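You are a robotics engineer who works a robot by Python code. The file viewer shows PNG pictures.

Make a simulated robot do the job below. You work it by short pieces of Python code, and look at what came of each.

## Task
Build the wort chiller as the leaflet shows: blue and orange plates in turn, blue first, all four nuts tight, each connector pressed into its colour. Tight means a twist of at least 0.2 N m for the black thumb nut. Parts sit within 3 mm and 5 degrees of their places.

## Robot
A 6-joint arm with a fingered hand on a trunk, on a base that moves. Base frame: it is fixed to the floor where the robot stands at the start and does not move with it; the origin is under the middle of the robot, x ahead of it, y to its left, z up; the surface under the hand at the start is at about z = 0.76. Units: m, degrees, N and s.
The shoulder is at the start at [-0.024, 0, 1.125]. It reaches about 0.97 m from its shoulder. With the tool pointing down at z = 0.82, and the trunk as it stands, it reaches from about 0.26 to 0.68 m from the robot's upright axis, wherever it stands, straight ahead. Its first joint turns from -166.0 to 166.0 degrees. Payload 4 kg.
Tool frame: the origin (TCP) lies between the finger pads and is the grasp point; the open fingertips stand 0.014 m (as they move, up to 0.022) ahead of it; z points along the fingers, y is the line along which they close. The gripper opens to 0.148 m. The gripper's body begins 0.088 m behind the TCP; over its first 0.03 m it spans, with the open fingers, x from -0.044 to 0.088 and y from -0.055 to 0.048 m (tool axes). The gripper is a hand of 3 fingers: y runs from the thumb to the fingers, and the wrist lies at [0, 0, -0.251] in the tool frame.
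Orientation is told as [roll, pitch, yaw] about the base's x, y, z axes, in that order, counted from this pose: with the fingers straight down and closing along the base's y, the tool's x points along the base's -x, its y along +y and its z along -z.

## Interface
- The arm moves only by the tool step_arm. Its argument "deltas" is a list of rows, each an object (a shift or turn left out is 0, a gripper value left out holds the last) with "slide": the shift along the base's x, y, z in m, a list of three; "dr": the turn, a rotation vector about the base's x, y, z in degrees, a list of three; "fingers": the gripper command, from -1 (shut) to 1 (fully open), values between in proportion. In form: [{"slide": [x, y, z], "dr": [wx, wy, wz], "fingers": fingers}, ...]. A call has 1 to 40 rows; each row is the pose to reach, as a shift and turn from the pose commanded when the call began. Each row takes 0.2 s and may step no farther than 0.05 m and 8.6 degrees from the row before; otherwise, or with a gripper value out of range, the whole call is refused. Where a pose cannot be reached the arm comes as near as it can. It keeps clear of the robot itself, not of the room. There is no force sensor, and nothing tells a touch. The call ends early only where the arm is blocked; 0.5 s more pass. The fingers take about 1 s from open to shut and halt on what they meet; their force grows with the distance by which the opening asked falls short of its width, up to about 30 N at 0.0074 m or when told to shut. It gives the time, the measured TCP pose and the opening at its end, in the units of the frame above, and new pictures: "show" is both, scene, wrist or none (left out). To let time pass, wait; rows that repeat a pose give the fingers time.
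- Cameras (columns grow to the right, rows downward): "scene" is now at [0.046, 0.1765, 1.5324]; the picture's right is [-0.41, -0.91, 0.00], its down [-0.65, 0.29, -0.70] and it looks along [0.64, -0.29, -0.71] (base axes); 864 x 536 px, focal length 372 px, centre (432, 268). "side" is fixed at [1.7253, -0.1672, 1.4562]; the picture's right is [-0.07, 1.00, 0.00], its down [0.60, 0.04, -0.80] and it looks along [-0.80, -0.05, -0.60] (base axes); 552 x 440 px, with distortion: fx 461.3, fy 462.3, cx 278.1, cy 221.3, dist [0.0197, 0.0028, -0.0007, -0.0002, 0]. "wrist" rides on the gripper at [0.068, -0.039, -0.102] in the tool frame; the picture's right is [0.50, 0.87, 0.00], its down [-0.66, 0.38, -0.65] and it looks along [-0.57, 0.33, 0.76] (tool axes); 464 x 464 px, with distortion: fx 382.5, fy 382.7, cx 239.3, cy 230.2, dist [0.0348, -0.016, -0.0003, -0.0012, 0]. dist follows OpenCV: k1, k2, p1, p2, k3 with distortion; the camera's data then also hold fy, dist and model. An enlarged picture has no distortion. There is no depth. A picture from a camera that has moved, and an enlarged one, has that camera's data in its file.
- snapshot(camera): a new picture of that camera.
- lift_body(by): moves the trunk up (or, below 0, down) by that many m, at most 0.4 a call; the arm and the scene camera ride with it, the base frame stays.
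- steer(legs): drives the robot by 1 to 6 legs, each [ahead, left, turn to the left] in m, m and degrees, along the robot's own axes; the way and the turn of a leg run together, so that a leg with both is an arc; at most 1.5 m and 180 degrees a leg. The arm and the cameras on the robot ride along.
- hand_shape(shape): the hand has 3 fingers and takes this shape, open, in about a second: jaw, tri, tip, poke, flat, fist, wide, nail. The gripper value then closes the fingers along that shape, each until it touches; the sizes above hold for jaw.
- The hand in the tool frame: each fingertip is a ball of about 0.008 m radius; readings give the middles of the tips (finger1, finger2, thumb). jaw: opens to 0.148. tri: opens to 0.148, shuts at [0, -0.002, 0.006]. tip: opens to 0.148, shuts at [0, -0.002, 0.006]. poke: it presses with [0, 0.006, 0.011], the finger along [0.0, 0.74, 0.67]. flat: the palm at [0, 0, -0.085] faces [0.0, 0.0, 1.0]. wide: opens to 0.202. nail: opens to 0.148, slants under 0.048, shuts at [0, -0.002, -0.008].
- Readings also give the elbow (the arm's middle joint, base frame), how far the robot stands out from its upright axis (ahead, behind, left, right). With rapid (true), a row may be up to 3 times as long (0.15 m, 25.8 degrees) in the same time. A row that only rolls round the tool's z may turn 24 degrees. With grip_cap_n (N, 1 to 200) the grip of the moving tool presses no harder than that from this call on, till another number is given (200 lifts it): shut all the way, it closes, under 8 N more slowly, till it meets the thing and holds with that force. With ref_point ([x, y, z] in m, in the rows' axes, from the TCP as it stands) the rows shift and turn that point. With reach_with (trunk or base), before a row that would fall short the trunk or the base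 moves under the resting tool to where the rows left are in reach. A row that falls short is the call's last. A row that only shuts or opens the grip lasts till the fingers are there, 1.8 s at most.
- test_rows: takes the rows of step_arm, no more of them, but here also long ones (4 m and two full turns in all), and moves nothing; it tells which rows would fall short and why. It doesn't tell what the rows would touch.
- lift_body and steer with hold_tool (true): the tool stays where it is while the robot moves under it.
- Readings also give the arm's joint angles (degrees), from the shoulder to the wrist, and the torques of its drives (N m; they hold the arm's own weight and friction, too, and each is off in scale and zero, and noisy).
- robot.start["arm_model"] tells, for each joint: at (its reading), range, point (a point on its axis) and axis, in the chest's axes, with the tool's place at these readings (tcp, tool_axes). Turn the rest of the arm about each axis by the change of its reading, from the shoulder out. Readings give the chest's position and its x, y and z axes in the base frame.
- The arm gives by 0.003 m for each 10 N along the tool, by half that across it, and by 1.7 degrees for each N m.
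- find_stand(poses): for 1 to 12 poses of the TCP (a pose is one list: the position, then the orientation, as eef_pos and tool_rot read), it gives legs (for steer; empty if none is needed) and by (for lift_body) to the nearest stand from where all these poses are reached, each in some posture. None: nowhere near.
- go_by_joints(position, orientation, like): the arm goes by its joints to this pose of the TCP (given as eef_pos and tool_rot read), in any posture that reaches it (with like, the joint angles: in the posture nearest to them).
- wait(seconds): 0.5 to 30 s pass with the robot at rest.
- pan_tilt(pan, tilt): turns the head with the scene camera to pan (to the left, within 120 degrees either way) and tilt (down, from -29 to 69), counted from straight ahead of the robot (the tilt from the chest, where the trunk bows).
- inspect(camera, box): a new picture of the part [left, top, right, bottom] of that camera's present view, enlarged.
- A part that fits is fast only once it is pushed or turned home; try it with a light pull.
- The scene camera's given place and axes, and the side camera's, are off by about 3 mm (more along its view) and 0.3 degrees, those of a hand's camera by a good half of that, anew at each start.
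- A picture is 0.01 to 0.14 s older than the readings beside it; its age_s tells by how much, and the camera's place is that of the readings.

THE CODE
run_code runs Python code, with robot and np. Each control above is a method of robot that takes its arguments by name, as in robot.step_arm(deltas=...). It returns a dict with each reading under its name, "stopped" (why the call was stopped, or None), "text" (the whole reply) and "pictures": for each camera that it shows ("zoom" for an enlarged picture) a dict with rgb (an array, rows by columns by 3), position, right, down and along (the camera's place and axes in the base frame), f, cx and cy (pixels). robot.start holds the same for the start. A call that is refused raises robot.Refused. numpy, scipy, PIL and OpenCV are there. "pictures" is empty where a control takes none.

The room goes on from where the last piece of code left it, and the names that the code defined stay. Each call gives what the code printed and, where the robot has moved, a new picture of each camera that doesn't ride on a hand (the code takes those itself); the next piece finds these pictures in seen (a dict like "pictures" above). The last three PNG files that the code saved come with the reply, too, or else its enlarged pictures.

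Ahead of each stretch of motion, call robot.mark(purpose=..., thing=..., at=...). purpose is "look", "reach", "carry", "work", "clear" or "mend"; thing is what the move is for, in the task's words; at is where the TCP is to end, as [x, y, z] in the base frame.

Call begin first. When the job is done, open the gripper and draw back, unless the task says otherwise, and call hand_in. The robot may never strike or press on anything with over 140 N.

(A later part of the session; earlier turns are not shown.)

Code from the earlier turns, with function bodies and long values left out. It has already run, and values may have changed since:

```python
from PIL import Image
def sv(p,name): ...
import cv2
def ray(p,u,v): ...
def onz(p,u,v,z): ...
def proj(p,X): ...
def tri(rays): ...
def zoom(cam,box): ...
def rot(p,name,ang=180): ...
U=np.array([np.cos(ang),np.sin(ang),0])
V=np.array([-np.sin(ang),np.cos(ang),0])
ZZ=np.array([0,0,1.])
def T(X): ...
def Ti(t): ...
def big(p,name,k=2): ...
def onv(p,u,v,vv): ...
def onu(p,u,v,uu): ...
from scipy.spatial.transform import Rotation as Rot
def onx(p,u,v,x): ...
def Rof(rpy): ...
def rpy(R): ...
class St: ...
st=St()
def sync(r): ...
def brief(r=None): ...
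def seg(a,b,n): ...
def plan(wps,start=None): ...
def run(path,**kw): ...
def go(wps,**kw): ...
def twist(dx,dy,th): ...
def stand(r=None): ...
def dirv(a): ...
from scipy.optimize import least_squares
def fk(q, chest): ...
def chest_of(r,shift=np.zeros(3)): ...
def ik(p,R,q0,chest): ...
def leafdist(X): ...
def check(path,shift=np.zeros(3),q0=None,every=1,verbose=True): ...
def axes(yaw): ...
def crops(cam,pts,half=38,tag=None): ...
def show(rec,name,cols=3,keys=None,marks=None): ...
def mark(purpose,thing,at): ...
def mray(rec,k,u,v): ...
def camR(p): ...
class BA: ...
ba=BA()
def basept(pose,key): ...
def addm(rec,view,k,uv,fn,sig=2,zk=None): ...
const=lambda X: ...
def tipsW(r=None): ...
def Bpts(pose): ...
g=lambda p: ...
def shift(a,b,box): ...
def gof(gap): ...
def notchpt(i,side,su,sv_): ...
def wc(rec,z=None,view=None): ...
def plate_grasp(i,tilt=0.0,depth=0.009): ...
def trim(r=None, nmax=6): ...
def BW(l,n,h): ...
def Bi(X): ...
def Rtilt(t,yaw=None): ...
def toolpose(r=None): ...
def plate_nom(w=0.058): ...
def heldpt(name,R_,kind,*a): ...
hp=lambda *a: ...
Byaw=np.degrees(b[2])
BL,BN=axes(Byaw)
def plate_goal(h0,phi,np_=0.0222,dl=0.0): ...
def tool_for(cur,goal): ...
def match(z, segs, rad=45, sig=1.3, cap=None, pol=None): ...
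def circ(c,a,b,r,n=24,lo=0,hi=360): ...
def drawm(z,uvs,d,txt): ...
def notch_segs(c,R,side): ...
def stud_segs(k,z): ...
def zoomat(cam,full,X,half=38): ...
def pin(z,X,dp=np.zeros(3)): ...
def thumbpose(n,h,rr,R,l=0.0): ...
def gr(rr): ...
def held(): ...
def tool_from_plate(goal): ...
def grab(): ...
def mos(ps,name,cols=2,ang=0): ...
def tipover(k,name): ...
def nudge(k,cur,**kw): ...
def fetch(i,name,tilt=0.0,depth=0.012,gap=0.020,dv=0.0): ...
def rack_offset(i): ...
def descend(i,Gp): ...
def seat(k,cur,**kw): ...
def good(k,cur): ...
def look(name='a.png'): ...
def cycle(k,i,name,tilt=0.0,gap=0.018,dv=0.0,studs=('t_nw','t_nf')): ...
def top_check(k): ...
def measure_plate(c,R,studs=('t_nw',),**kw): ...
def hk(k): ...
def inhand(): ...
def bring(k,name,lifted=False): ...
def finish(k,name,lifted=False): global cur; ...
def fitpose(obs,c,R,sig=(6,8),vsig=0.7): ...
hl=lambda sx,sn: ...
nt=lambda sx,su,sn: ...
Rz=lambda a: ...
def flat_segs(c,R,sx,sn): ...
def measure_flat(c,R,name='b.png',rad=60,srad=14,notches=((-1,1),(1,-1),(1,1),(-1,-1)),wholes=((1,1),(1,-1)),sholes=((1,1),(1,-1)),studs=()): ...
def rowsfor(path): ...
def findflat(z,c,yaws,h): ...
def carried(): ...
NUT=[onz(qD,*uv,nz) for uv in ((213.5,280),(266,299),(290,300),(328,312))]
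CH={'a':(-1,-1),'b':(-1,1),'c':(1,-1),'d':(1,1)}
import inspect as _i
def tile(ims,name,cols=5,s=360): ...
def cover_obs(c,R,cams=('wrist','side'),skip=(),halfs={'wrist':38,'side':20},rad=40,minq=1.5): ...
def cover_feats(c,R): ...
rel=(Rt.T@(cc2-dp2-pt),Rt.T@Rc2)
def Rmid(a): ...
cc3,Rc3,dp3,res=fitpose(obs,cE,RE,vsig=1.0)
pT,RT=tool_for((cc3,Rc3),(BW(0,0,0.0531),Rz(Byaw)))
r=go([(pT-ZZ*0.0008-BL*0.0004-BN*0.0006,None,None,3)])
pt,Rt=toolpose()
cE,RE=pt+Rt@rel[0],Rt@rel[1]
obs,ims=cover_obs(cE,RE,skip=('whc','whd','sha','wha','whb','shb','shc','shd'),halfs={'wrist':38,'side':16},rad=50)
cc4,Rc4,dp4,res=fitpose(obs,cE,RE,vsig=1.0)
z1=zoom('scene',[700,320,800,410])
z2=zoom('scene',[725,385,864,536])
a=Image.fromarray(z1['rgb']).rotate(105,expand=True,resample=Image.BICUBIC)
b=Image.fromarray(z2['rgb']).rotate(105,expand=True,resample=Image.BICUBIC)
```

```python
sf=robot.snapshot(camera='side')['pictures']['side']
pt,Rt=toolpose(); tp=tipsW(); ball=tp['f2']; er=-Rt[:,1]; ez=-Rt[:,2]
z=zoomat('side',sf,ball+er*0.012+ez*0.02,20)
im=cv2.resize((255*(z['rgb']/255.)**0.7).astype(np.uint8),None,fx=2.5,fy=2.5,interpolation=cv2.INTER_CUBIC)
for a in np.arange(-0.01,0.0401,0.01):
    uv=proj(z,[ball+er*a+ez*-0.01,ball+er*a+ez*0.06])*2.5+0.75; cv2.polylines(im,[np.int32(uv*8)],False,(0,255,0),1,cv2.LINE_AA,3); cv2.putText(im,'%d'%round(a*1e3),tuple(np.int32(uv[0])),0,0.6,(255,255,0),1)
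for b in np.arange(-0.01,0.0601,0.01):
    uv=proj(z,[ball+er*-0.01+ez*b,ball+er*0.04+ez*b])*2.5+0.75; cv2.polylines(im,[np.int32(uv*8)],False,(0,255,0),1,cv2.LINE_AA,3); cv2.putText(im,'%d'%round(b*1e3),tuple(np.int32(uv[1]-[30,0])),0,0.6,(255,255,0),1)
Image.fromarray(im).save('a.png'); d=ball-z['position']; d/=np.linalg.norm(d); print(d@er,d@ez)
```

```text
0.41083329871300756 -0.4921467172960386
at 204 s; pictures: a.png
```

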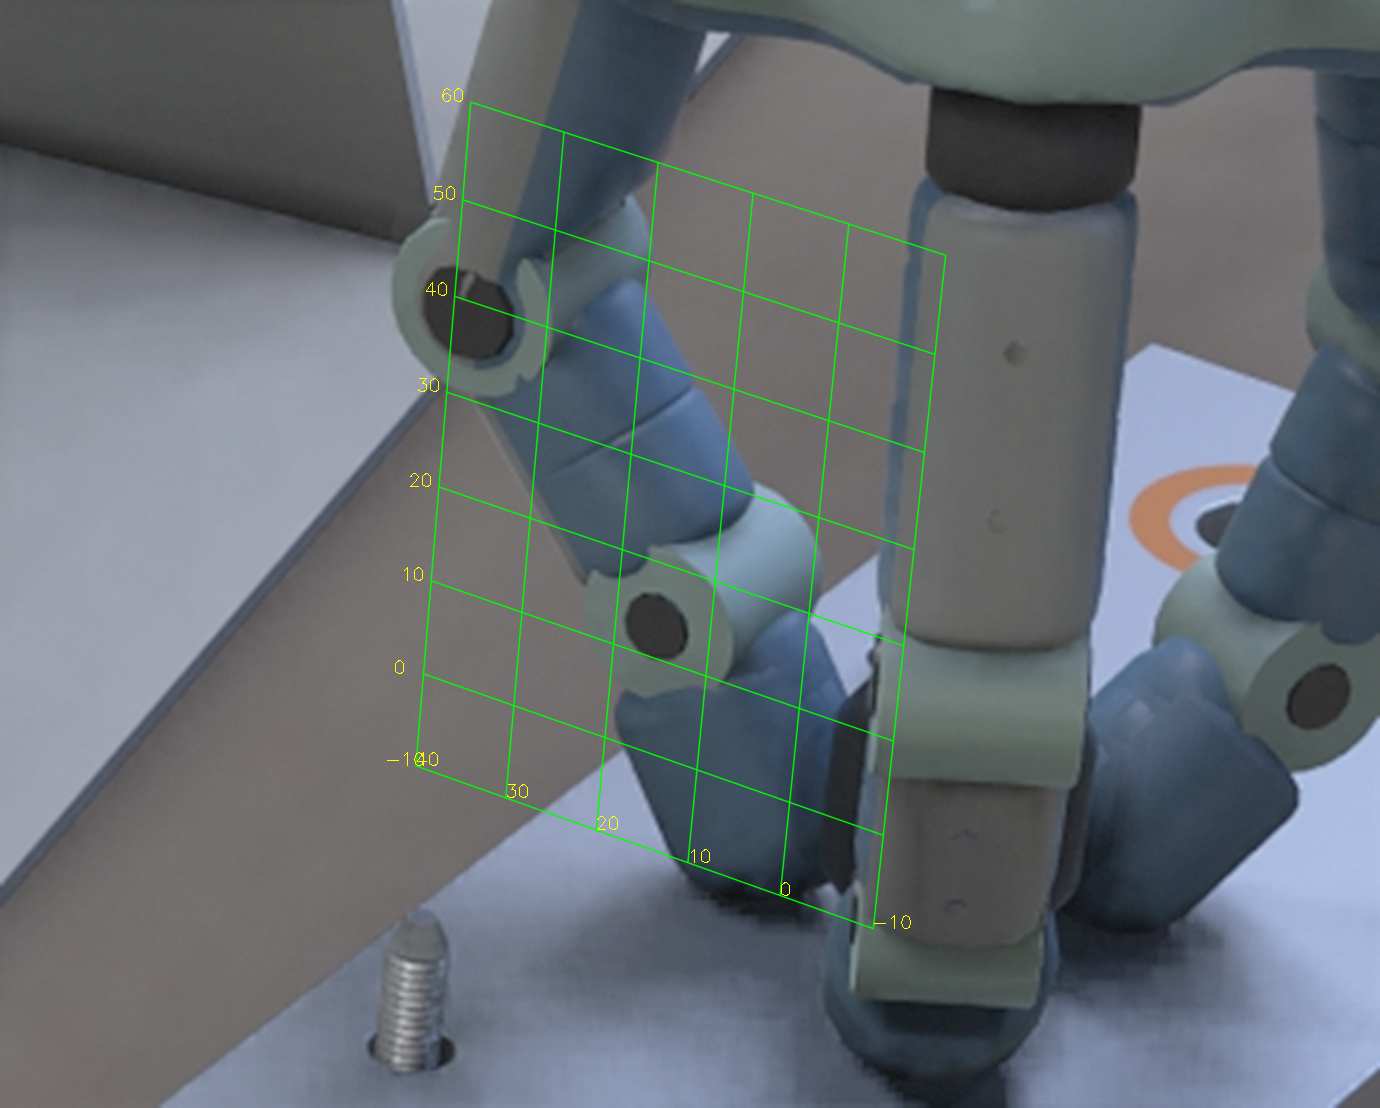

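```python
et=np.cross(ez,er); 
if et@(z['position']-ball)<0: et=-et
def bp(px,off):
    o,d=ray(z,(px[0]-0.75)/2.5,(px[1]-0.75)/2.5); s=((ball+et*off-o)@et)/(d@et); X=o+d*s-ball; return np.round([X@er*1e3,X@ez*1e3],1)
for nm,px,off in [('dist',(657,626),0.009),('dist rim',(588,600),0.009),('mid',(468,316),0.010),('midrim',(393,290),0.010),('padcorner',(617,715),0.005),('padbot',(730,900),0.0),('back',(530,490),0.006)]: print(nm,bp(px,off))
print(robot.start['text'][:3000])
```

```text
dist [10.5 19.1]
dist rim [17.9 19.3]
mid [32.5 44.5]
midrim [40.6 44.6]
padcorner [16.  6.]
padbot [  5.  -12.3]
back [26.7 26.6]
time: 0.0
eef_pos: [0.387, -0.1035, 1.043]
tool_rot: [0.1, 0.1, 0.0]
finger_gap: 0.1479
shape: jaw
fingertips: [[0.0714, 0.0414, 0.0056], [-0.0704, 0.041, 0.0064], [0.0003, -0.0813, 0.0062]]
joint angles: [15.0, 7.0, 0.0, 114.1, 2.5, 51.6, -106.4]
joint torques: [0.54, -13.86, 0.34, -5.77, -0.01, -0.04, 0.07]
elbow: [0.1026, -0.0218, 1.4806]
trunk travel left (down, up): [-0.275, 0.042]
robot x, y, heading: [0.0009, 0.0008, 0.1]
stands out: [0.469, 0.278, 0.358, 0.26]
chest position: [-0.0534, -0.0003, 1.129]
chest axes: [[0.9912, 0.0, -0.1322], [0.0, 1.0, 0.0], [0.1322, 0.0, 0.9912]]
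head pan, tilt: [-24.4, 45.4]
at 204 s; pictures: none, as the robot has not moved
```

```python
print(NUT if not isinstance(NUT,(list,np.ndarray)) else [T(n_) for n_ in NUT])
from scipy.interpolate import PchipInterpolator
def sweep(pts,yaws,g=None,step=0.045,dmax=22,ease=True,tilt0=None):
    # smooth path through pts (first = now) with the tool vertical and the yaw running through yaws (unwrapped)
    pts=np.array(pts); yaws=np.array(yaws,float)
    w=np.maximum(np.linalg.norm(np.diff(pts,axis=0),axis=1)/step,np.abs(np.diff(yaws))/dmax); s=np.r_[0,np.cumsum(w)]
    P_=PchipInterpolator(s,pts); n=int(np.ceil(s[-1]*1.08)); ss=np.linspace(0,s[-1],n+1)[1:]
    gs=np.interp(ss,s,g) if g is not None else [st.g]*n
    out=[]
    for i,(x,g_) in enumerate(zip(ss,gs)):
        R=Rof([0,0,np.interp(x,s,yaws)])
        if tilt0 is not None: R=Rot.from_rotvec(tilt0*max(0,1-(i+1)/5)).as_matrix()@R
        out.append((P_(x),R,float(g_)))
    return out
def tiltnow():
    y=rpy(st.R)[2]; return Rot.from_matrix(st.R@Rof([0,0,y]).T).as_rotvec(),y
STUD={k:BW(sx*0.0451,sn*0.029,0.067) for k,(sx,sn) in CH.items()}
for k,kk in zip('abcd',['t_nf','t_nw','t_ff','t_fw']): print(k,T(STUD[k]),T(basept('B0',kk)(ba.par)))
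n0=Ti((1.0997,0.0882,0.7813))
tl,y0=tiltnow(); p0=st.p.copy()
up=[(p0,st.R,gr(0.026)),(p0+ZZ*0.015,st.R,gr(0.026)),(p0+ZZ*0.04,st.R,gr(0.026))]
pathA=sweep([p0+ZZ*0.04,Ti((0.80,0.265,0.90)),Ti((0.96,0.20,0.89)),n0+ZZ*0.05-U*0.015,n0+ZZ*0.035],[y0,y0+45,y0+100,98,100],g=[gr(0.026),gr(0.028),gr(0.028),gr(0.028),gr(0.028)],tilt0=tl)
check(up+pathA)
```

```text
[array([1.0997, 0.0882, 0.7813]), array([1.0973, 0.2106, 0.7813]), array([1.0781, 0.2542, 0.7813]), array([1.0729, 0.3329, 0.7813])]
a [0.5922 0.2549 0.8412] [0.5922 0.2548 0.8411]
b [0.6049 0.3115 0.8412] [0.6049 0.3115 0.8411]
c [0.6803 0.2352 0.8412] [0.6803 0.2351 0.8411]
d [0.6929 0.2918 0.8412] [0.693  0.2918 0.8411]
0 [0.6446 0.2714 0.843 ] [103.  65.  61.   8.  54.  23.] err 0.0000 forearm 0.080 hand 0.101
1 [0.6446 0.2714 0.858 ] [103.  64.  62.   8.  55.  23.] err 0.0000 forearm 0.090 hand 0.101
2 [0.6446 0.2714 0.883 ] [103.  61.  62.   8.  57.  23.] err 0.0000 forearm 0.108 hand 0.102
3 [0.6861 0.2744 0.89  ] [107.  60.  64.   8.  57.   8.] err 0.0000 forearm 0.116 hand 0.095
4 [0.727  0.2739 0.8955] [111.  59.  65.   8.  57.  -8.] err 0.0000 forearm 0.122 hand 0.081
5 [0.767  0.2702 0.899 ] [114.  59.  67.   8.  57. -23.] err 0.0000 forearm 0.125 hand 0.066
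6 [0.8056 0.2639 0.9   ] [118.  58.  70.   8.  56. -39.] err 0.0000 forearm 0.128 hand 0.053
7 [0.8448 0.2536 0.8991] [121.  57.  72.   8.  55. -55.] err 0.0000 forearm 0.136 hand 0.064
8 [0.8843 0.2394 0.8971] [125.  56.  75.   8.  53. -72.] err 0.0000 forearm 0.147 hand 0.104
9 [0.9221 0.222  0.8941] [129.  55.  79.   8.  51. -89.] err 0.0000 forearm 0.162 hand 0.139
10 [0.9565 0.2023 0.8904] [ 132.   54.   82.    7.   49. -106.] err 0.0000 forearm 0.178 hand 0.160
11 [0.9874 0.177  0.8844] [ 136.   53.   86.    7.   46. -118.] err 0.0000 forearm 0.195 hand 0.181
12 [1.0171 0.1451 0.8735] [ 140.   52.   91.    7.   42. -129.] err 0.0000 forearm 0.213 hand 0.205
13 [1.0453 0.1145 0.8587] [ 144.   52.   95.    7.   39. -141.] err 0.0000 forearm 0.233 hand 0.230
14 [1.0723 0.093  0.8407] [ 147.   54.   96.    7.   36. -152.] err 0.0000 forearm 0.255 hand 0.256
15 [1.0997 0.0882 0.8163] [ 150.   58.   94.    7.   35. -161.] err 0.0000 forearm 0.273 hand 0.281
at 204 s; pictures: none, as the robot has not moved
```

```python
mark('clear','cover plate',p0+ZZ*0.04)
r=run(up,grip_cap_n=200); brief(r)
obs,ims=cover_obs(cc4,Rc4,skip=('whc','whd','sha','wha','whb','shb','shc','shd'),halfs={'wrist':38,'side':16},rad=50)
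cC,RC,dp4,res=fitpose(obs,cc4,Rc4,vsig=1.0)
print(Bi(cC)*1e3,Rot.from_matrix(Rz(Byaw).T@RC).as_euler('xyz',degrees=True),dp4*1e3,res)
mark('reach','black thumb nut',n0+ZZ*0.002)
pathA=pathA[:-1]+[(n0+ZZ*0.044-U*0.008,Rof([0,0,99]),gr(0.028)),pathA[-1]]
r=run(pathA,rapid=True); brief(r)
wf=robot.snapshot(camera='wrist')['pictures']['wrist']; sf=robot.snapshot(camera='side')['pictures']['side']
s=zoom('side',[322,153,414,226])
tile([wf['rgb'],zoomat('wrist',wf,n0,60)['rgb'],zoomat('side',sf,n0,25)['rgb'],s['rgb']],'a.png',2,800)
```

```text
t 205.5 T [0.6447 0.2715 0.8817] rot [1.9, -0.2, -35.5] gap 0.0361 q [103.3, 61.6, 0.0, 61.7, 7.6, 57.1, 23.0] stop None
[-0.4153  0.0256 52.9794] [-0.0555 -0.0536  0.5447] [ 0.32    0.8289 -0.2504] {'wpc': 0.4, 'wpd': 0.3, 'spa': 0.1, 'spb': 0.1, 'spc': 0.2, 'spd': 0.4}
t 208.7 T [1.1001 0.088  0.8151] rot [0.0, -0.2, 100.3] gap 0.0392 q [149.8, 58.1, 0.0, 93.5, 6.9, 35.1, -160.9] stop None
at 209 s; pictures: scene, side, a.png
```

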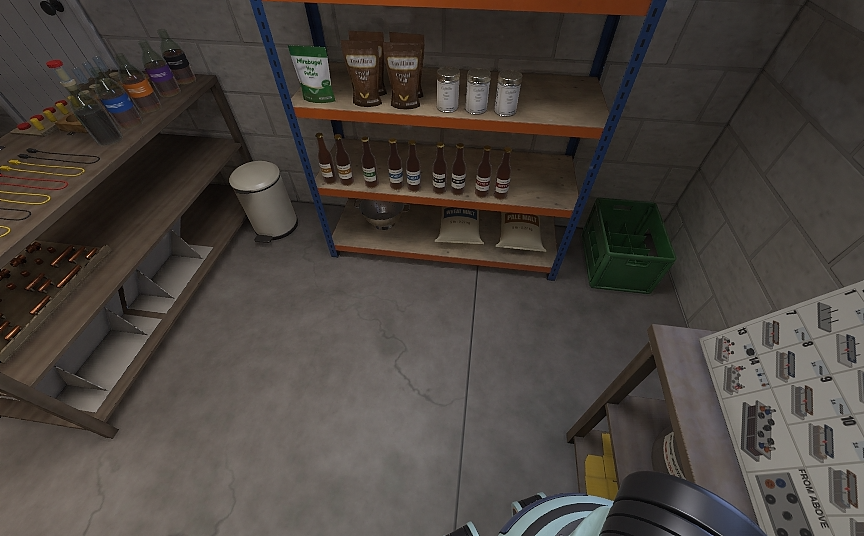

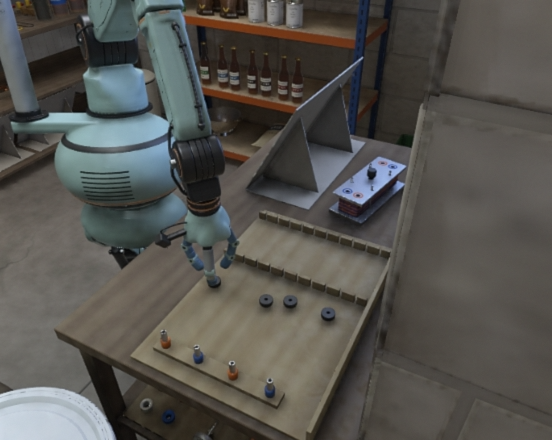

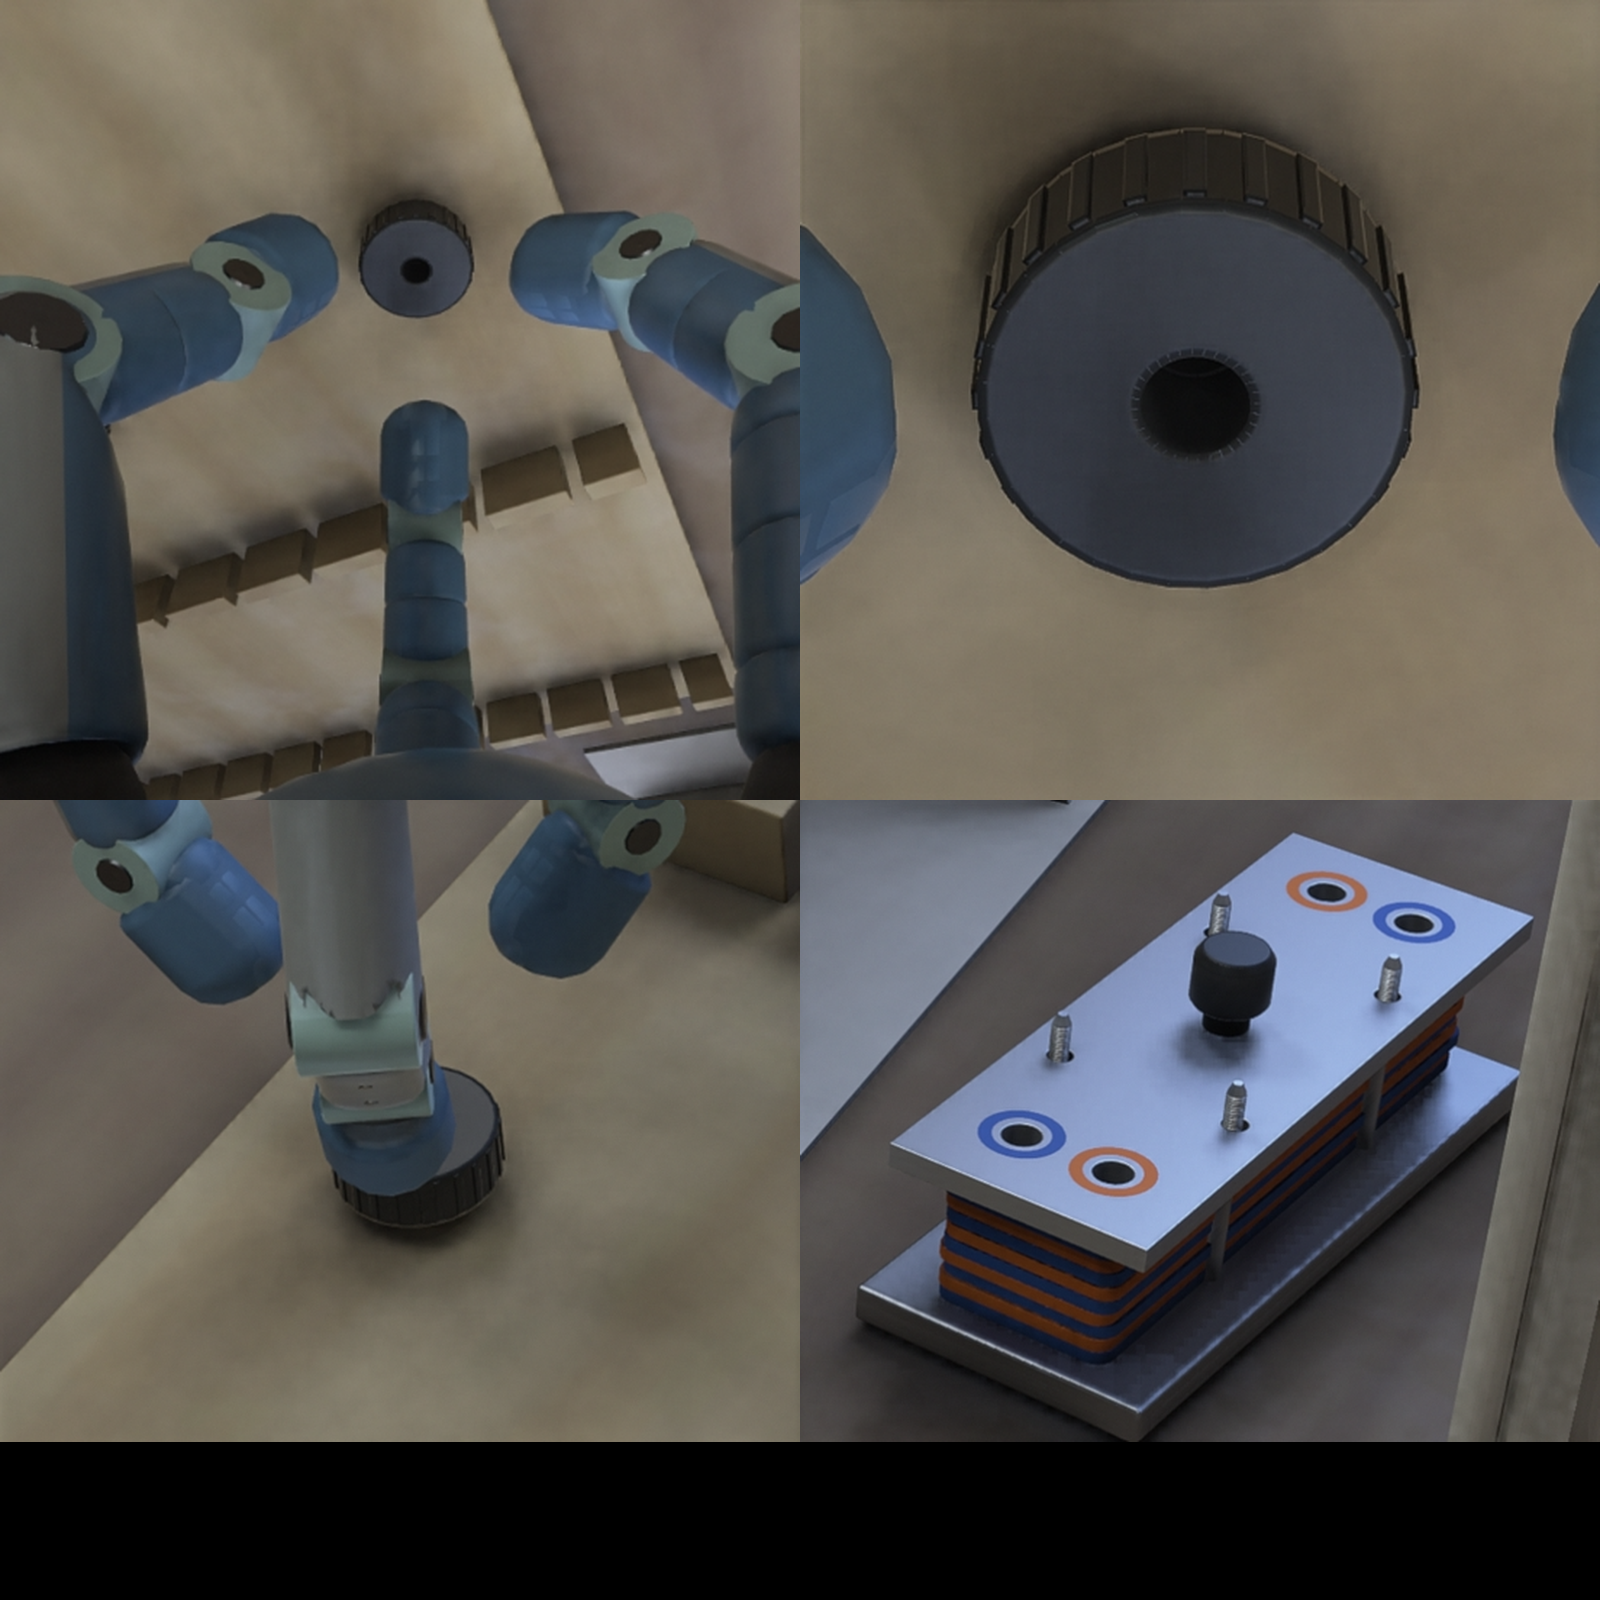

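```python
from scipy.ndimage import map_coordinates
def edges(z,c,R,r_,w=0.0012,n=48,pol=0,dp=np.zeros(3),sig=1.0):
    # edge points near a circle; pol=+1: brighter outside
    I=cv2.GaussianBlur(np.sqrt(z['rgb'].astype(np.float32).mean(2)+2)*16,(0,0),sig); out=[]
    ss=np.linspace(-w,w,49)
    for t in np.linspace(0,2*np.pi,n,endpoint=False):
        e=R[:,0]*np.cos(t)+R[:,1]*np.sin(t); uv=proj(z,c-dp+np.outer(r_+ss,e))
        if uv.min()<2 or uv[:,0].max()>I.shape[1]-3 or uv[:,1].max()>I.shape[0]-3: continue
        v=map_coordinates(I,[uv[:,1],uv[:,0]],order=1); d=np.gradient(v)/np.linalg.norm(uv[1]-uv[0]); d=np.abs(d) if pol==0 else d*pol
        i=int(np.argmax(d))
        if 0<i<48: out.append((t,uv[i],d[i],r_+ss[i]))
    return out
zw=zoomat('wrist',wf,n0,50)
d,q_,uvs=match(zw,[circ(n0,U,V,0.0132),circ(n0,U,V,0.0036)],rad=40); print(d,q_)
uv=pin(zw,n0)+d; n1=onz(zw,uv[0],uv[1],0.7813); print(T(n1))
im=zw['rgb'].copy(); im=(255*(im/255.)**0.6).astype(np.uint8); im=cv2.resize(im,None,fx=2,fy=2,interpolation=cv2.INTER_CUBIC)
for r_,w_,pol in [(0.0034,0.0008,1),(0.013,0.001,-1),(0.0137,0.001,1)]:
    E=edges(zw,n1,np.eye(3),r_,w_,pol=pol); print(r_,len(E),np.round(np.percentile([e[3] for e in E],[10,50,90])*1e3,2),np.round(np.median([e[2] for e in E]),1))
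    for e in E: cv2.circle(im,tuple(np.int32(e[1]*2+0.5)),2,(0,255,0) if pol>0 else (255,255,0),-1)
for hh in [0.009,0.010,0.011]:
    uv=proj(zw,circ(n1-ZZ*hh,U,V,0.0137))*2+0.5; cv2.polylines(im,[np.int32(uv*8)],False,(255,0,0),1,cv2.LINE_AA,3)
Image.fromarray(im).save('a.png')
```

```text
[-3.9507  1.3327] 3.108939548073108
[1.0997 0.0886 0.7813]
0.0034 48 [3.37 3.47 3.84] 9.0
0.013 45 [13.   13.08 13.4 ] 8.4
0.0137 47 [13.58 13.78 14.38] 21.1
at 209 s; pictures: a.png
```

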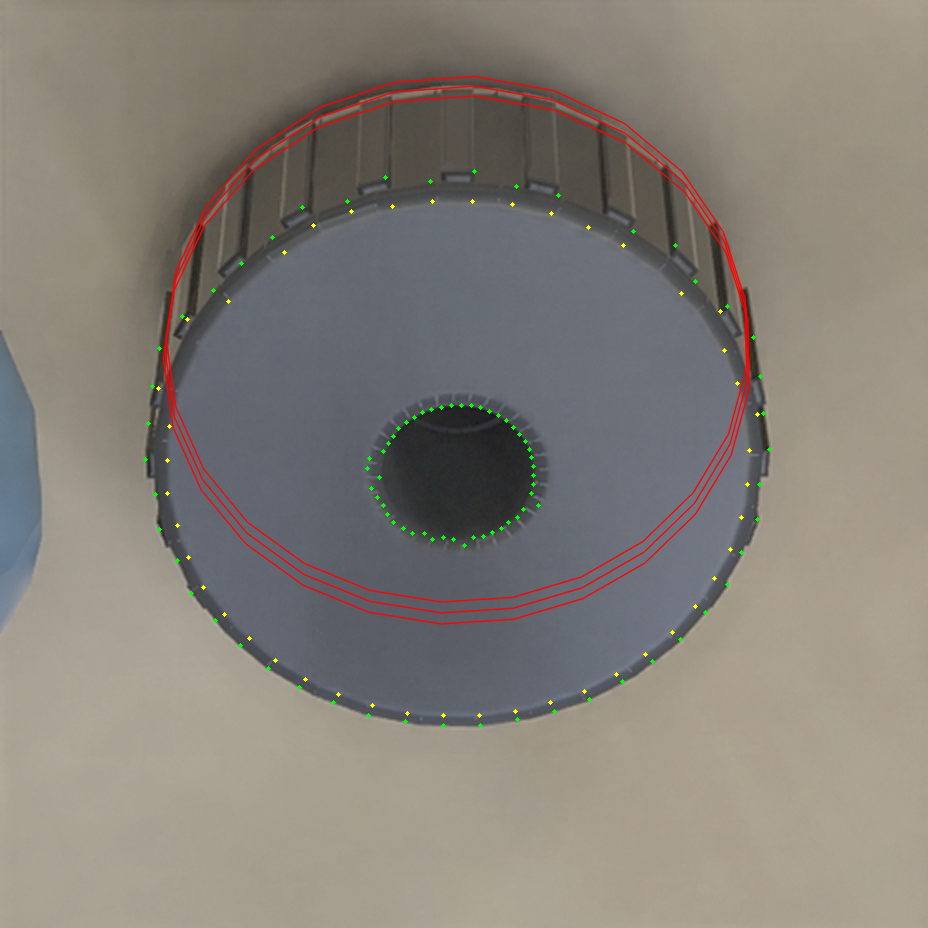

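```python
st.n=0; e=trim(); print(e)
pg=n1.copy(); pg[2]=0.7830
r=go([(pg+ZZ*0.010,Rof([0,0,100]),gr(0.0265),0.02),(pg,None,None,2)]); brief(r); print(r['joint torques'])
r=go([(None,None,-1,1)],grip_cap_n=12); brief(r); print(r['fingertips'],r['joint torques'])
mark('carry','black thumb nut',STUD['a']+ZZ*0.01)
r=go([(pg+ZZ*0.008,None,None,1),(pg+ZZ*0.03,None,None,1)]); brief(r); print(r['fingertips'],r['joint torques'])
RN=0.01307; RH=0.00347
def fit_nut(c,R=np.eye(3),verbose=True,half=62,tilt_sig=0.05):
    wf=robot.snapshot(camera='wrist')['pictures']['wrist']; z=zoomat('wrist',wf,c,half)
    d,q_,uvs=match(z,[circ(c,R[:,0],R[:,1],0.0132),circ(c,R[:,0],R[:,1],0.0035),circ(c,R[:,0],R[:,1],0.0036)],rad=45)
    uv=pin(z,c)+d; o,dd=ray(z,*uv); c=o+dd*((c-o)@R[:,2])/(dd@R[:,2])
    for w_ in (0.0010,0.0006,0.0004):
        E=[(RN,e) for e in edges(z,c,R,RN,w_,pol=-1)]+[(RH,e) for e in edges(z,c,R,RH,min(w_,0.0006),n=24,pol=1)]
        rays=np.array([ray(z,*e[1])[1] for _,e in E]); rr=np.array([a for a,_ in E])
        def f(x):
            cc=c+x[:3]*1e-3; nn=Rot.from_rotvec([x[3],x[4],0]).as_matrix()@R[:,2]
            P_=o+rays*(((cc-o)@nn)/(rays@nn))[:,None]
            return np.r_[(np.linalg.norm(P_-cc,axis=1)-rr)/0.00006,x[3:5]/tilt_sig,x[:3]/5]
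        s_=least_squares(f,np.zeros(5),loss='cauchy'); c=c+s_.x[:3]*1e-3; R=Rot.from_rotvec([s_.x[3],s_.x[4],0]).as_matrix()@R
    im=(255*(z['rgb']/255.)**0.6).astype(np.uint8)
    for r_ in (RN,RH): cv2.polylines(im,[np.int32(proj(z,circ(c,R[:,0],R[:,1],r_))*8)],False,(0,255,0),1,cv2.LINE_AA,3)
    if verbose: print('nut fit: inliers',int((np.abs(s_.fun[:len(E)])<2).sum()),'/',len(E),'normal deg',np.round(np.degrees(R[:2,2]),1))
    return c,R,im,wf
pt,Rt=toolpose()
cN,RNu,im,wf=fit_nut(pt-ZZ*0.0017)
print('nut in tool',Rt.T@(cN-pt)*1e3)
sf=robot.snapshot(camera='side')['pictures']['side']
tile([wf['rgb'],im,zoomat('side',sf,cN,25)['rgb']],'a.png',3,620)
```

```text
(array([ 0.0003, -0.0003, -0.0012]), array([0.1969, 0.0352, 0.3   ]))
t 210.0 T [1.0978 0.0889 0.7841] rot [0.1, 0.3, 99.5] gap 0.0358 q [149.2, 62.2, 0.0, 92.0, 6.8, 32.8, -159.9] stop None
[1.88, -23.4, 0.28, -4.01, 0.03, -0.04, -0.02]
t 211.2 T [1.0979 0.0888 0.784 ] rot [0.1, 0.3, 99.5] gap 0.0224 q [149.2, 62.2, 0.0, 92.0, 6.8, 32.8, -159.9] stop None
[[0.0141, 0.0089, 0.0063], [-0.0152, 0.0087, 0.005], [-0.0009, -0.0186, 0.0051]] [1.59, -23.63, 0.31, -4.03, -0.03, -0.08, 0.07]
t 212.1 T [1.0974 0.0893 0.8136] rot [0.1, 0.3, 99.5] gap 0.0224 q [149.3, 58.6, 0.0, 93.2, 6.3, 35.1, -159.5] stop None
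[[0.0148, 0.009, 0.0052], [-0.0152, 0.0087, 0.005], [-0.0009, -0.0186, 0.0051]] [1.42, -22.82, 0.23, -4.51, -0.13, 0.04, 0.06]
nut fit: inliers 49 / 66 normal deg [ 1.  -0.9]
nut in tool [ 0.1827 -0.5241  1.2721]
at 212 s; pictures: scene, side, a.png
```

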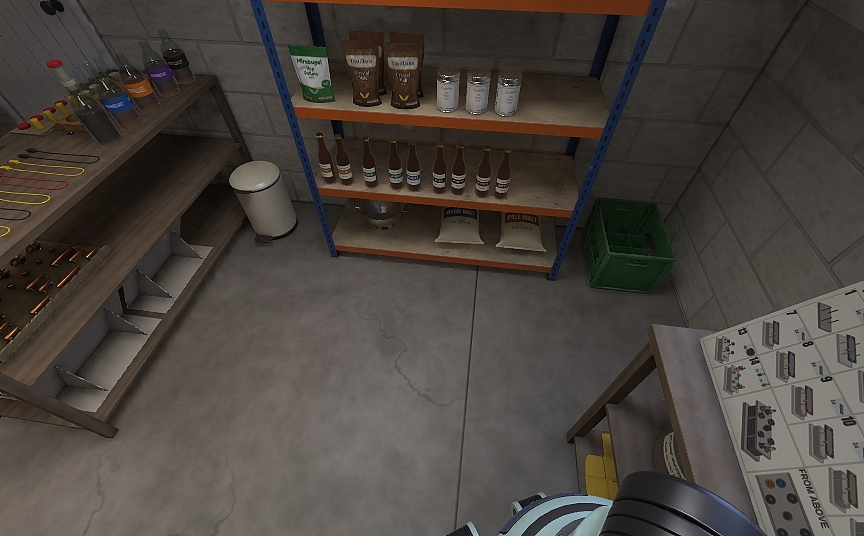

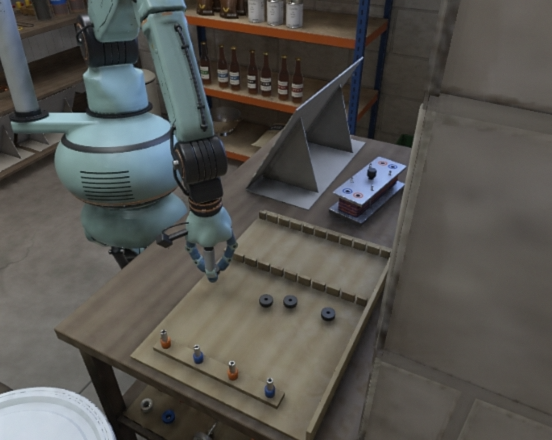

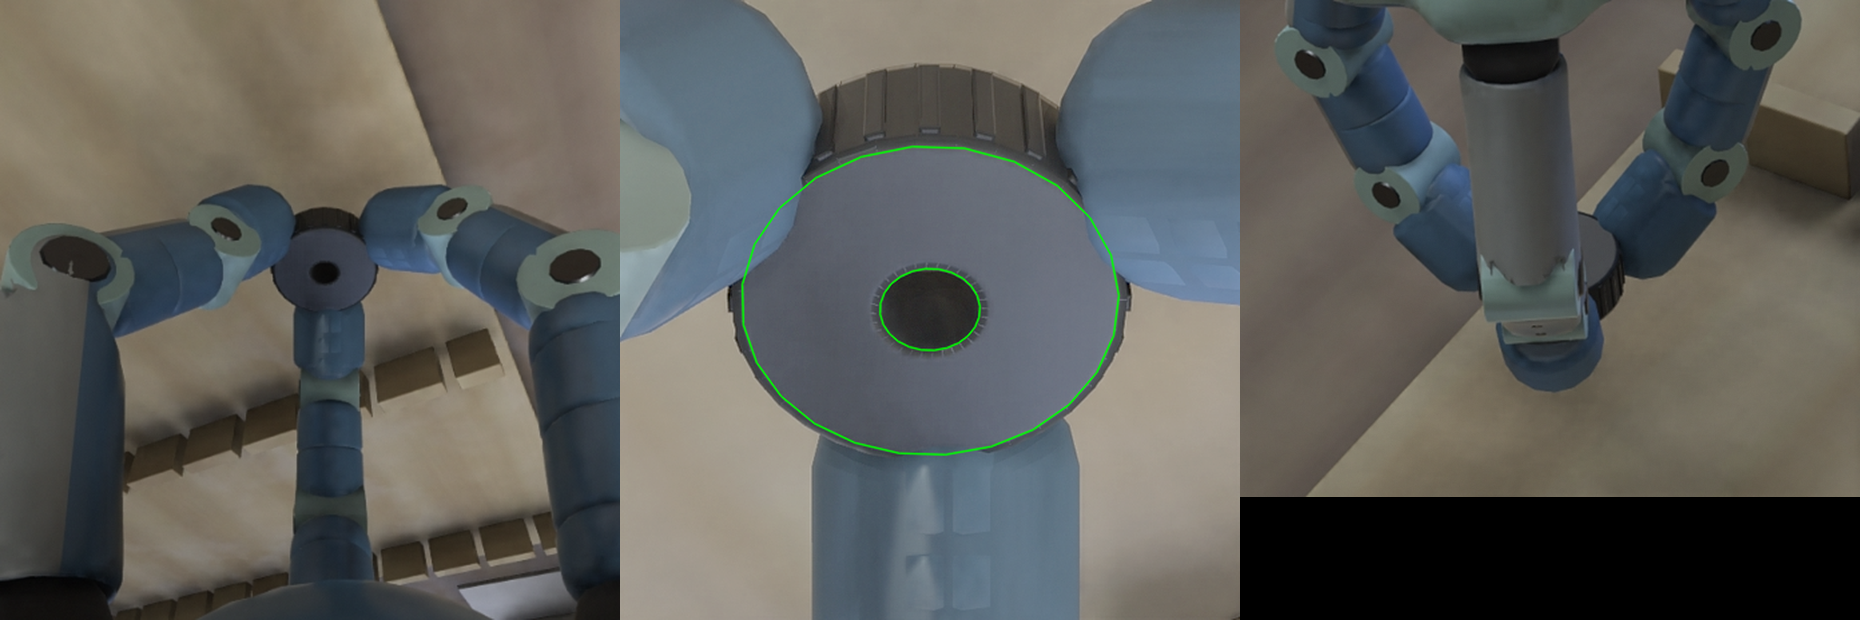

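```python
relN=Rt.T@(cN-pt); print(relN)
def nut_path(k,yaw1,hover=0.008):
    tl,y0=tiltnow(); y0=y0%360 if y0<-90 else y0
    R1=Rof([0,0,yaw1]); pe=STUD[k]+ZZ*(0.014+hover)-R1@relN
    p0=st.p.copy(); t0=T(p0)
    mid=Ti((0.90,max(0.21,0.5*(t0[1]+T(pe)[1])+0.03),0.892))
    pth=sweep([p0,Ti((t0[0]-0.05,t0[1]+0.35*(T(mid)[1]-t0[1]),0.86)),mid,pe+BL*0.05+ZZ*0.024],[y0,y0+0.1*(yaw1-y0),y0+0.45*(yaw1-y0),y0+0.95*(yaw1-y0)],dmax=7.5,step=0.046,tilt0=tl)
    pth+=[(pe+BL*0.02+ZZ*0.012,R1,st.g),(pe+BL*0.006+ZZ*0.003,R1,st.g),(pe+BL*0.0015,R1,st.g),(pe,R1,st.g)]
    return pth
pathB=nut_path('a',152); q=check(pathB)
pe=pathB[-1][0]-ZZ*0.022
check([(pe,Rof([0,0,152-a]),0) for a in range(0,331,30)],q0=q)
print(robot.test_rows(deltas=rowsfor(pathB))['text'])
```

```text
[ 0.0002 -0.0005  0.0013]
0 [1.0768 0.1098 0.8401] [ 147.   56.   92.    7.   38. -160.] err 0.0000 forearm 0.256 hand 0.261
1 [1.0508 0.1303 0.8595] [ 143.   54.   91.    7.   41. -159.] err 0.0000 forearm 0.238 hand 0.237
2 [1.0208 0.1508 0.8709] [ 140.   53.   89.    7.   43. -160.] err 0.0000 forearm 0.215 hand 0.210
3 [0.9869 0.1711 0.8807] [ 136.   53.   88.    7.   45. -160.] err 0.0000 forearm 0.192 hand 0.180
4 [0.9507 0.1897 0.8879] [ 132.   53.   86.    8.   47. -160.] err 0.0000 forearm 0.170 hand 0.150
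5 [0.9141 0.2051 0.8916] [ 128.   53.   84.    8.   48. -161.] err 0.0000 forearm 0.150 hand 0.124
6 [0.8782 0.2166 0.892 ] [ 125.   53.   82.    8.   49. -161.] err 0.0000 forearm 0.132 hand 0.102
7 [0.8413 0.2263 0.8919] [ 121.   54.   80.    8.   50. -162.] err 0.0000 forearm 0.118 hand 0.084
8 [0.8031 0.2341 0.8918] [ 118.   54.   78.    9.   51. -162.] err 0.0000 forearm 0.109 hand 0.074
9 [0.7639 0.24   0.8914] [ 114.   55.   76.    9.   52. -162.] err 0.0000 forearm 0.107 hand 0.073
10 [0.7237 0.2436 0.8908] [ 110.   56.   74.    9.   53. -162.] err 0.0000 forearm 0.108 hand 0.076
11 [0.6826 0.2449 0.8898] [ 107.   57.   71.    9.   55. -162.] err 0.0000 forearm 0.107 hand 0.078
12 [0.6408 0.2434 0.8884] [ 103.   58.   69.    9.   56. -163.] err 0.0000 forearm 0.105 hand 0.077
13 [0.6115 0.25   0.8764] [ 100.   61.   64.    9.   57. -162.] err 0.0000 forearm 0.097 hand 0.086
14 [0.5979 0.253  0.8674] [  99.   63.   61.    9.   58. -161.] err 0.0000 forearm 0.090 hand 0.089
15 [0.5935 0.254  0.8644] [  99.   63.   60.    9.   58. -161.] err 0.0000 forearm 0.088 hand 0.090
16 [0.592  0.2544 0.8644] [  99.   63.   60.    9.   58. -161.] err 0.0000 forearm 0.088 hand 0.090
0 [0.592  0.2544 0.8424] [  99.   65.   59.    9.   57. -161.] err 0.0000 forearm 0.073 hand 0.089
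1 [0.592  0.2544 0.8424] [  99.   65.   59.    9.   57. -131.] err 0.0000 forearm 0.073 hand 0.089
2 [0.592  0.2544 0.8424] [  99.   65.   59.    9.   57. -101.] err 0.0000 forearm 0.073 hand 0.089
3 [0.592  0.2544 0.8424] [ 99.  65.  59.   9.  57. -71.] err 0.0000 forearm 0.073 hand 0.072
4 [0.592  0.2544 0.8424] [ 99.  65.  59.   9.  57. -41.] err 0.0000 forearm 0.073 hand 0.066
5 [0.592  0.2544 0.8424] [ 99.  65.  59.   9.  57. -11.] err 0.0000 forearm 0.073 hand 0.078
6 [0.592  0.2544 0.8424] [99. 65. 59.  9. 57. 19.] err 0.0000 forearm 0.073 hand 0.089
7 [0.592  0.2544 0.8424] [99. 65. 59.  9. 57. 49.] err 0.0000 forearm 0.073 hand 0.089
8 [0.592  0.2544 0.8424] [99. 65. 59.  9. 57. 79.] err 0.0000 forearm 0.073 hand 0.089
9 [0.592  0.2544 0.8424] [ 99.  65.  59.   9.  57. 109.] err 0.0000 forearm 0.073 hand 0.089
10 [0.592  0.2544 0.8424] [ 99.  65.  59.   9.  57. 139.] err 0.0000 forearm 0.073 hand 0.089
11 [0.592  0.2544 0.8424] [ 99.  65.  59.   9.  57. 169.] err 0.0000 forearm 0.073 hand 0.089
every row is in reach
fingertips at the last pose, as now bent (base frame): [[0.653, -0.012, 0.86], [0.626, 0.003, 0.86], [0.653, 0.02, 0.86]]
at 212 s; pictures: scene, side
```

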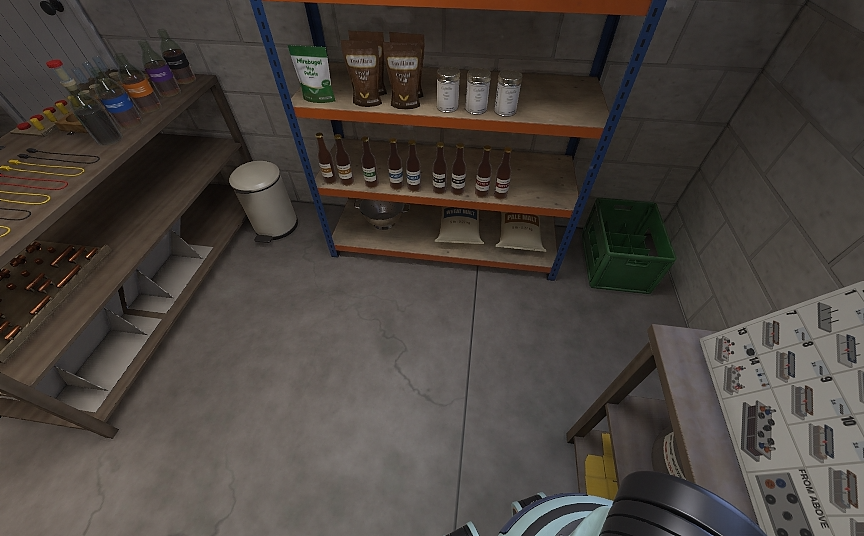

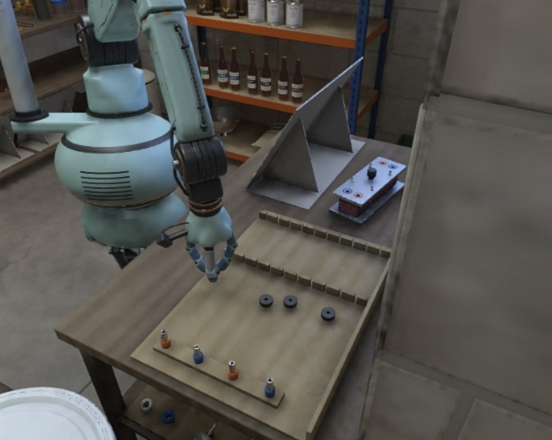

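```python
r=run(pathB); brief(r); print(r['fingertips'],r['joint torques'])
pt,Rt=toolpose()
cN,RNu,im,wf=fit_nut(pt+Rt@relN)
print('nut in tool',Rt.T@(cN-pt)*1e3,'vs stud',(Bi(cN)-Bi(STUD['a']))*1e3)
sf=robot.snapshot(camera='side')['pictures']['side']
wq=ba.corr(ba.par,'wrist',None,wf,wf); I=cv2.resize(wf['rgb'],None,fx=2,fy=2,interpolation=cv2.INTER_CUBIC)
for k,(X,rs) in cover_feats(cC,RC).items():
    if (cC+RC@X-wq['position'])@wq['along']<0.03: continue
    for r_ in rs: cv2.polylines(I,[np.int32((proj(wq,circ(cC+RC@X,BL,BN,r_))*2+0.5)*8)],False,(0,255,0),1,cv2.LINE_AA,3)
tile([I,zoomat('side',sf,cN-ZZ*0.01,18)['rgb']],'a.png',2,930)
```

```text
t 215.9 T [0.5911 0.2542 0.866 ] rot [0.2, 0.1, 151.6] gap 0.0228 q [98.7, 63.7, 0.0, 59.0, 8.7, 58.8, -160.1] stop None
[[0.0152, 0.0078, 0.0049], [-0.0159, 0.008, 0.0053], [0.0006, -0.0196, 0.0061]] [3.1, -26.15, 0.71, -6.36, 0.02, -0.07, 0.1]
nut fit: inliers 59 / 63 normal deg [0.3 1.3]
nut in tool [-0.1244 -3.4584  2.4903] vs stud [-1.5357  2.4717 22.3281]
at 216 s; pictures: scene, side, a.png
```

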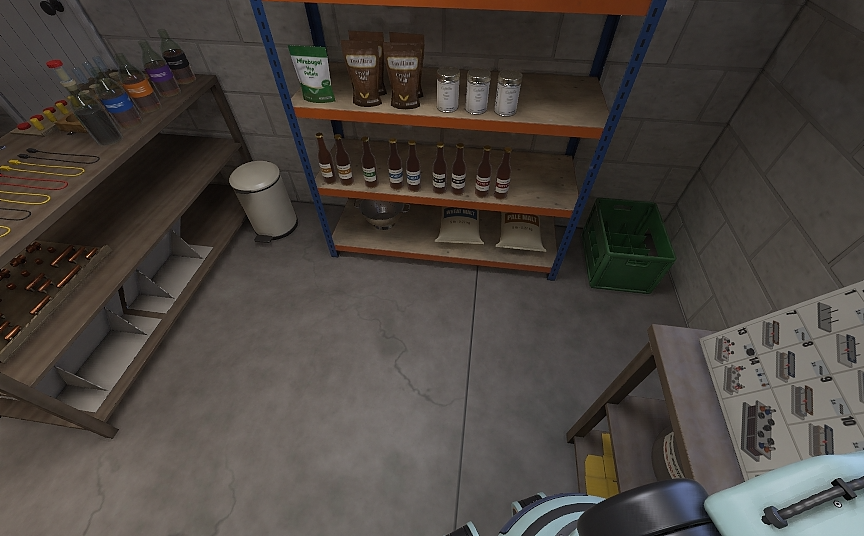

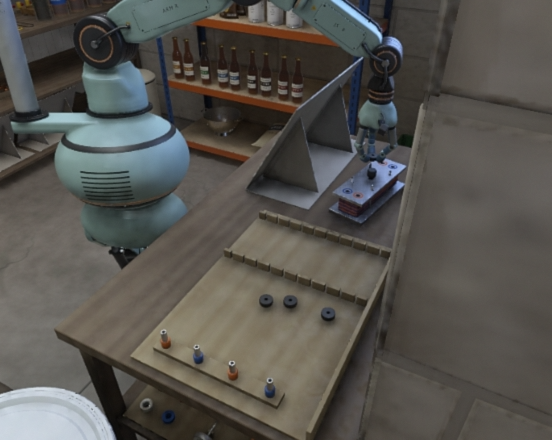

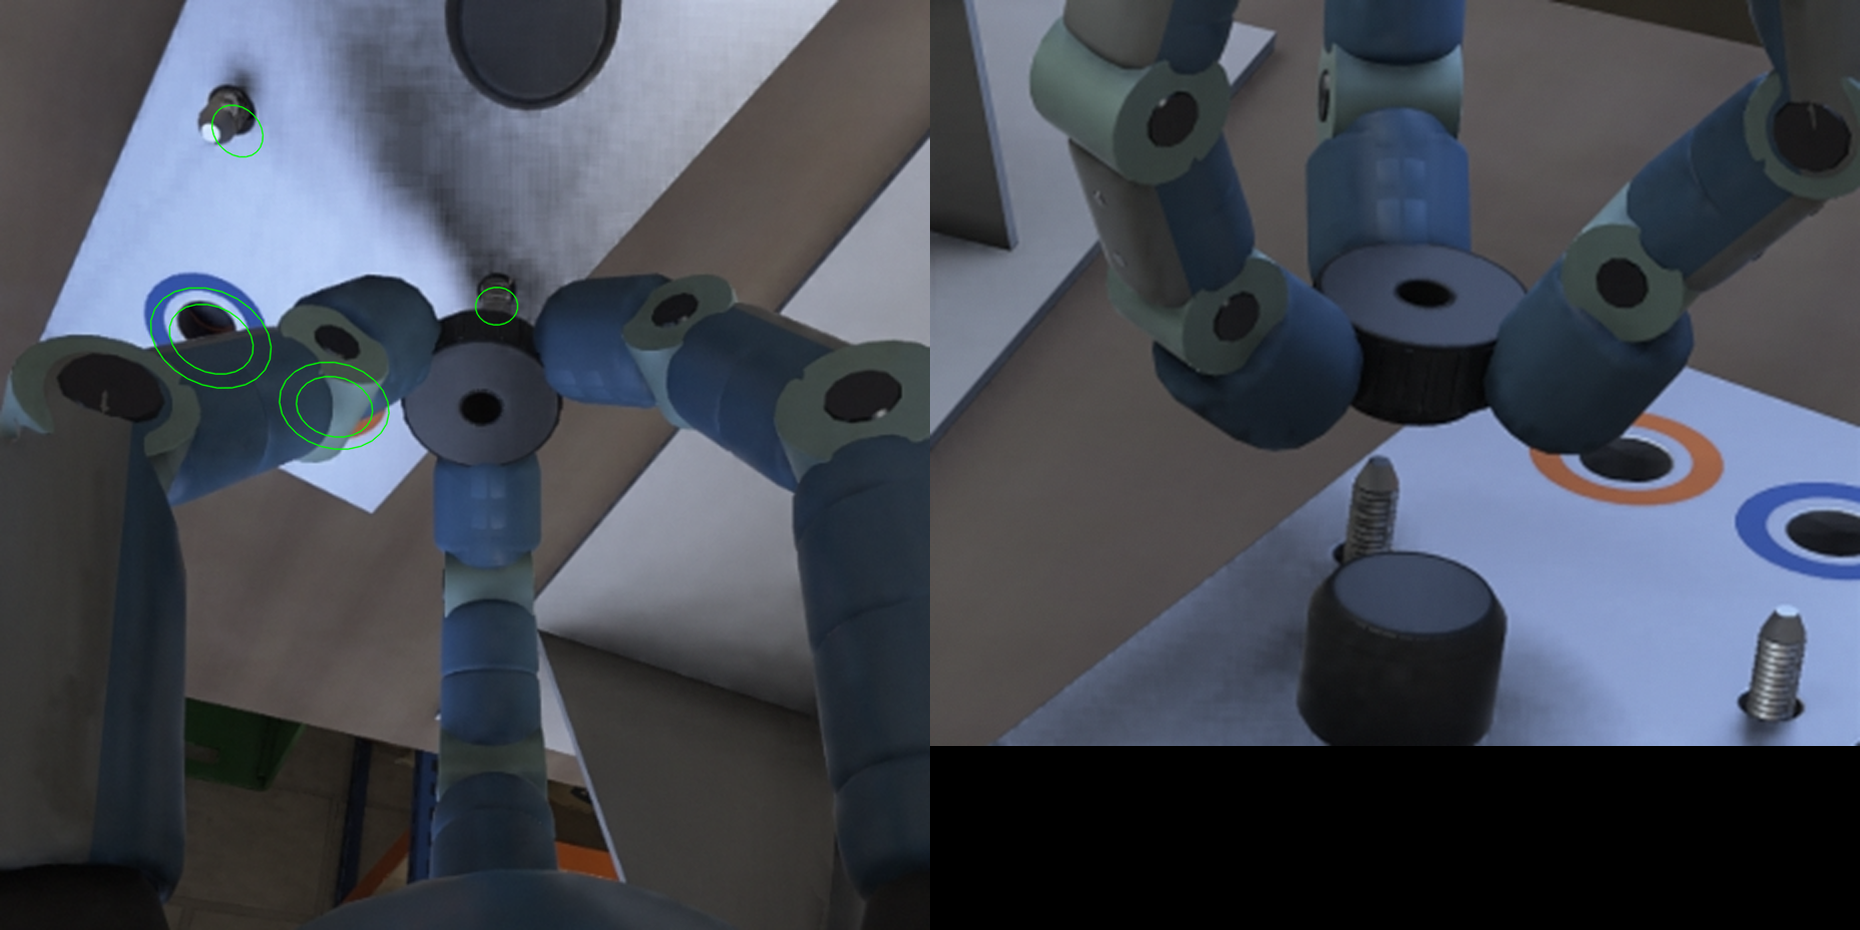

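```python
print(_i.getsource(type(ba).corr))
rs_=robot.snapshot(camera='wrist'); print(rs_.keys()); print(rs_['text'][:600])
wf=rs_['pictures']['wrist']; print(Rt.T@(np.array(wf['position'])-pt), Rt.T@(wq['position']-pt))
```

```text
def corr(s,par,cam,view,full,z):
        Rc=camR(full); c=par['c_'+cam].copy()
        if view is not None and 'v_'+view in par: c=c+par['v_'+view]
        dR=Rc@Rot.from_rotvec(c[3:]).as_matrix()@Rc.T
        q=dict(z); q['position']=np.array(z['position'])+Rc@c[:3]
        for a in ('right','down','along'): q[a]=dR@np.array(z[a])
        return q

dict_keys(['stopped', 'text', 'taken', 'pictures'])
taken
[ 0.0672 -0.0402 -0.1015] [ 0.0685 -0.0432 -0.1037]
at 216 s; pictures: none, as the robot has not moved
```

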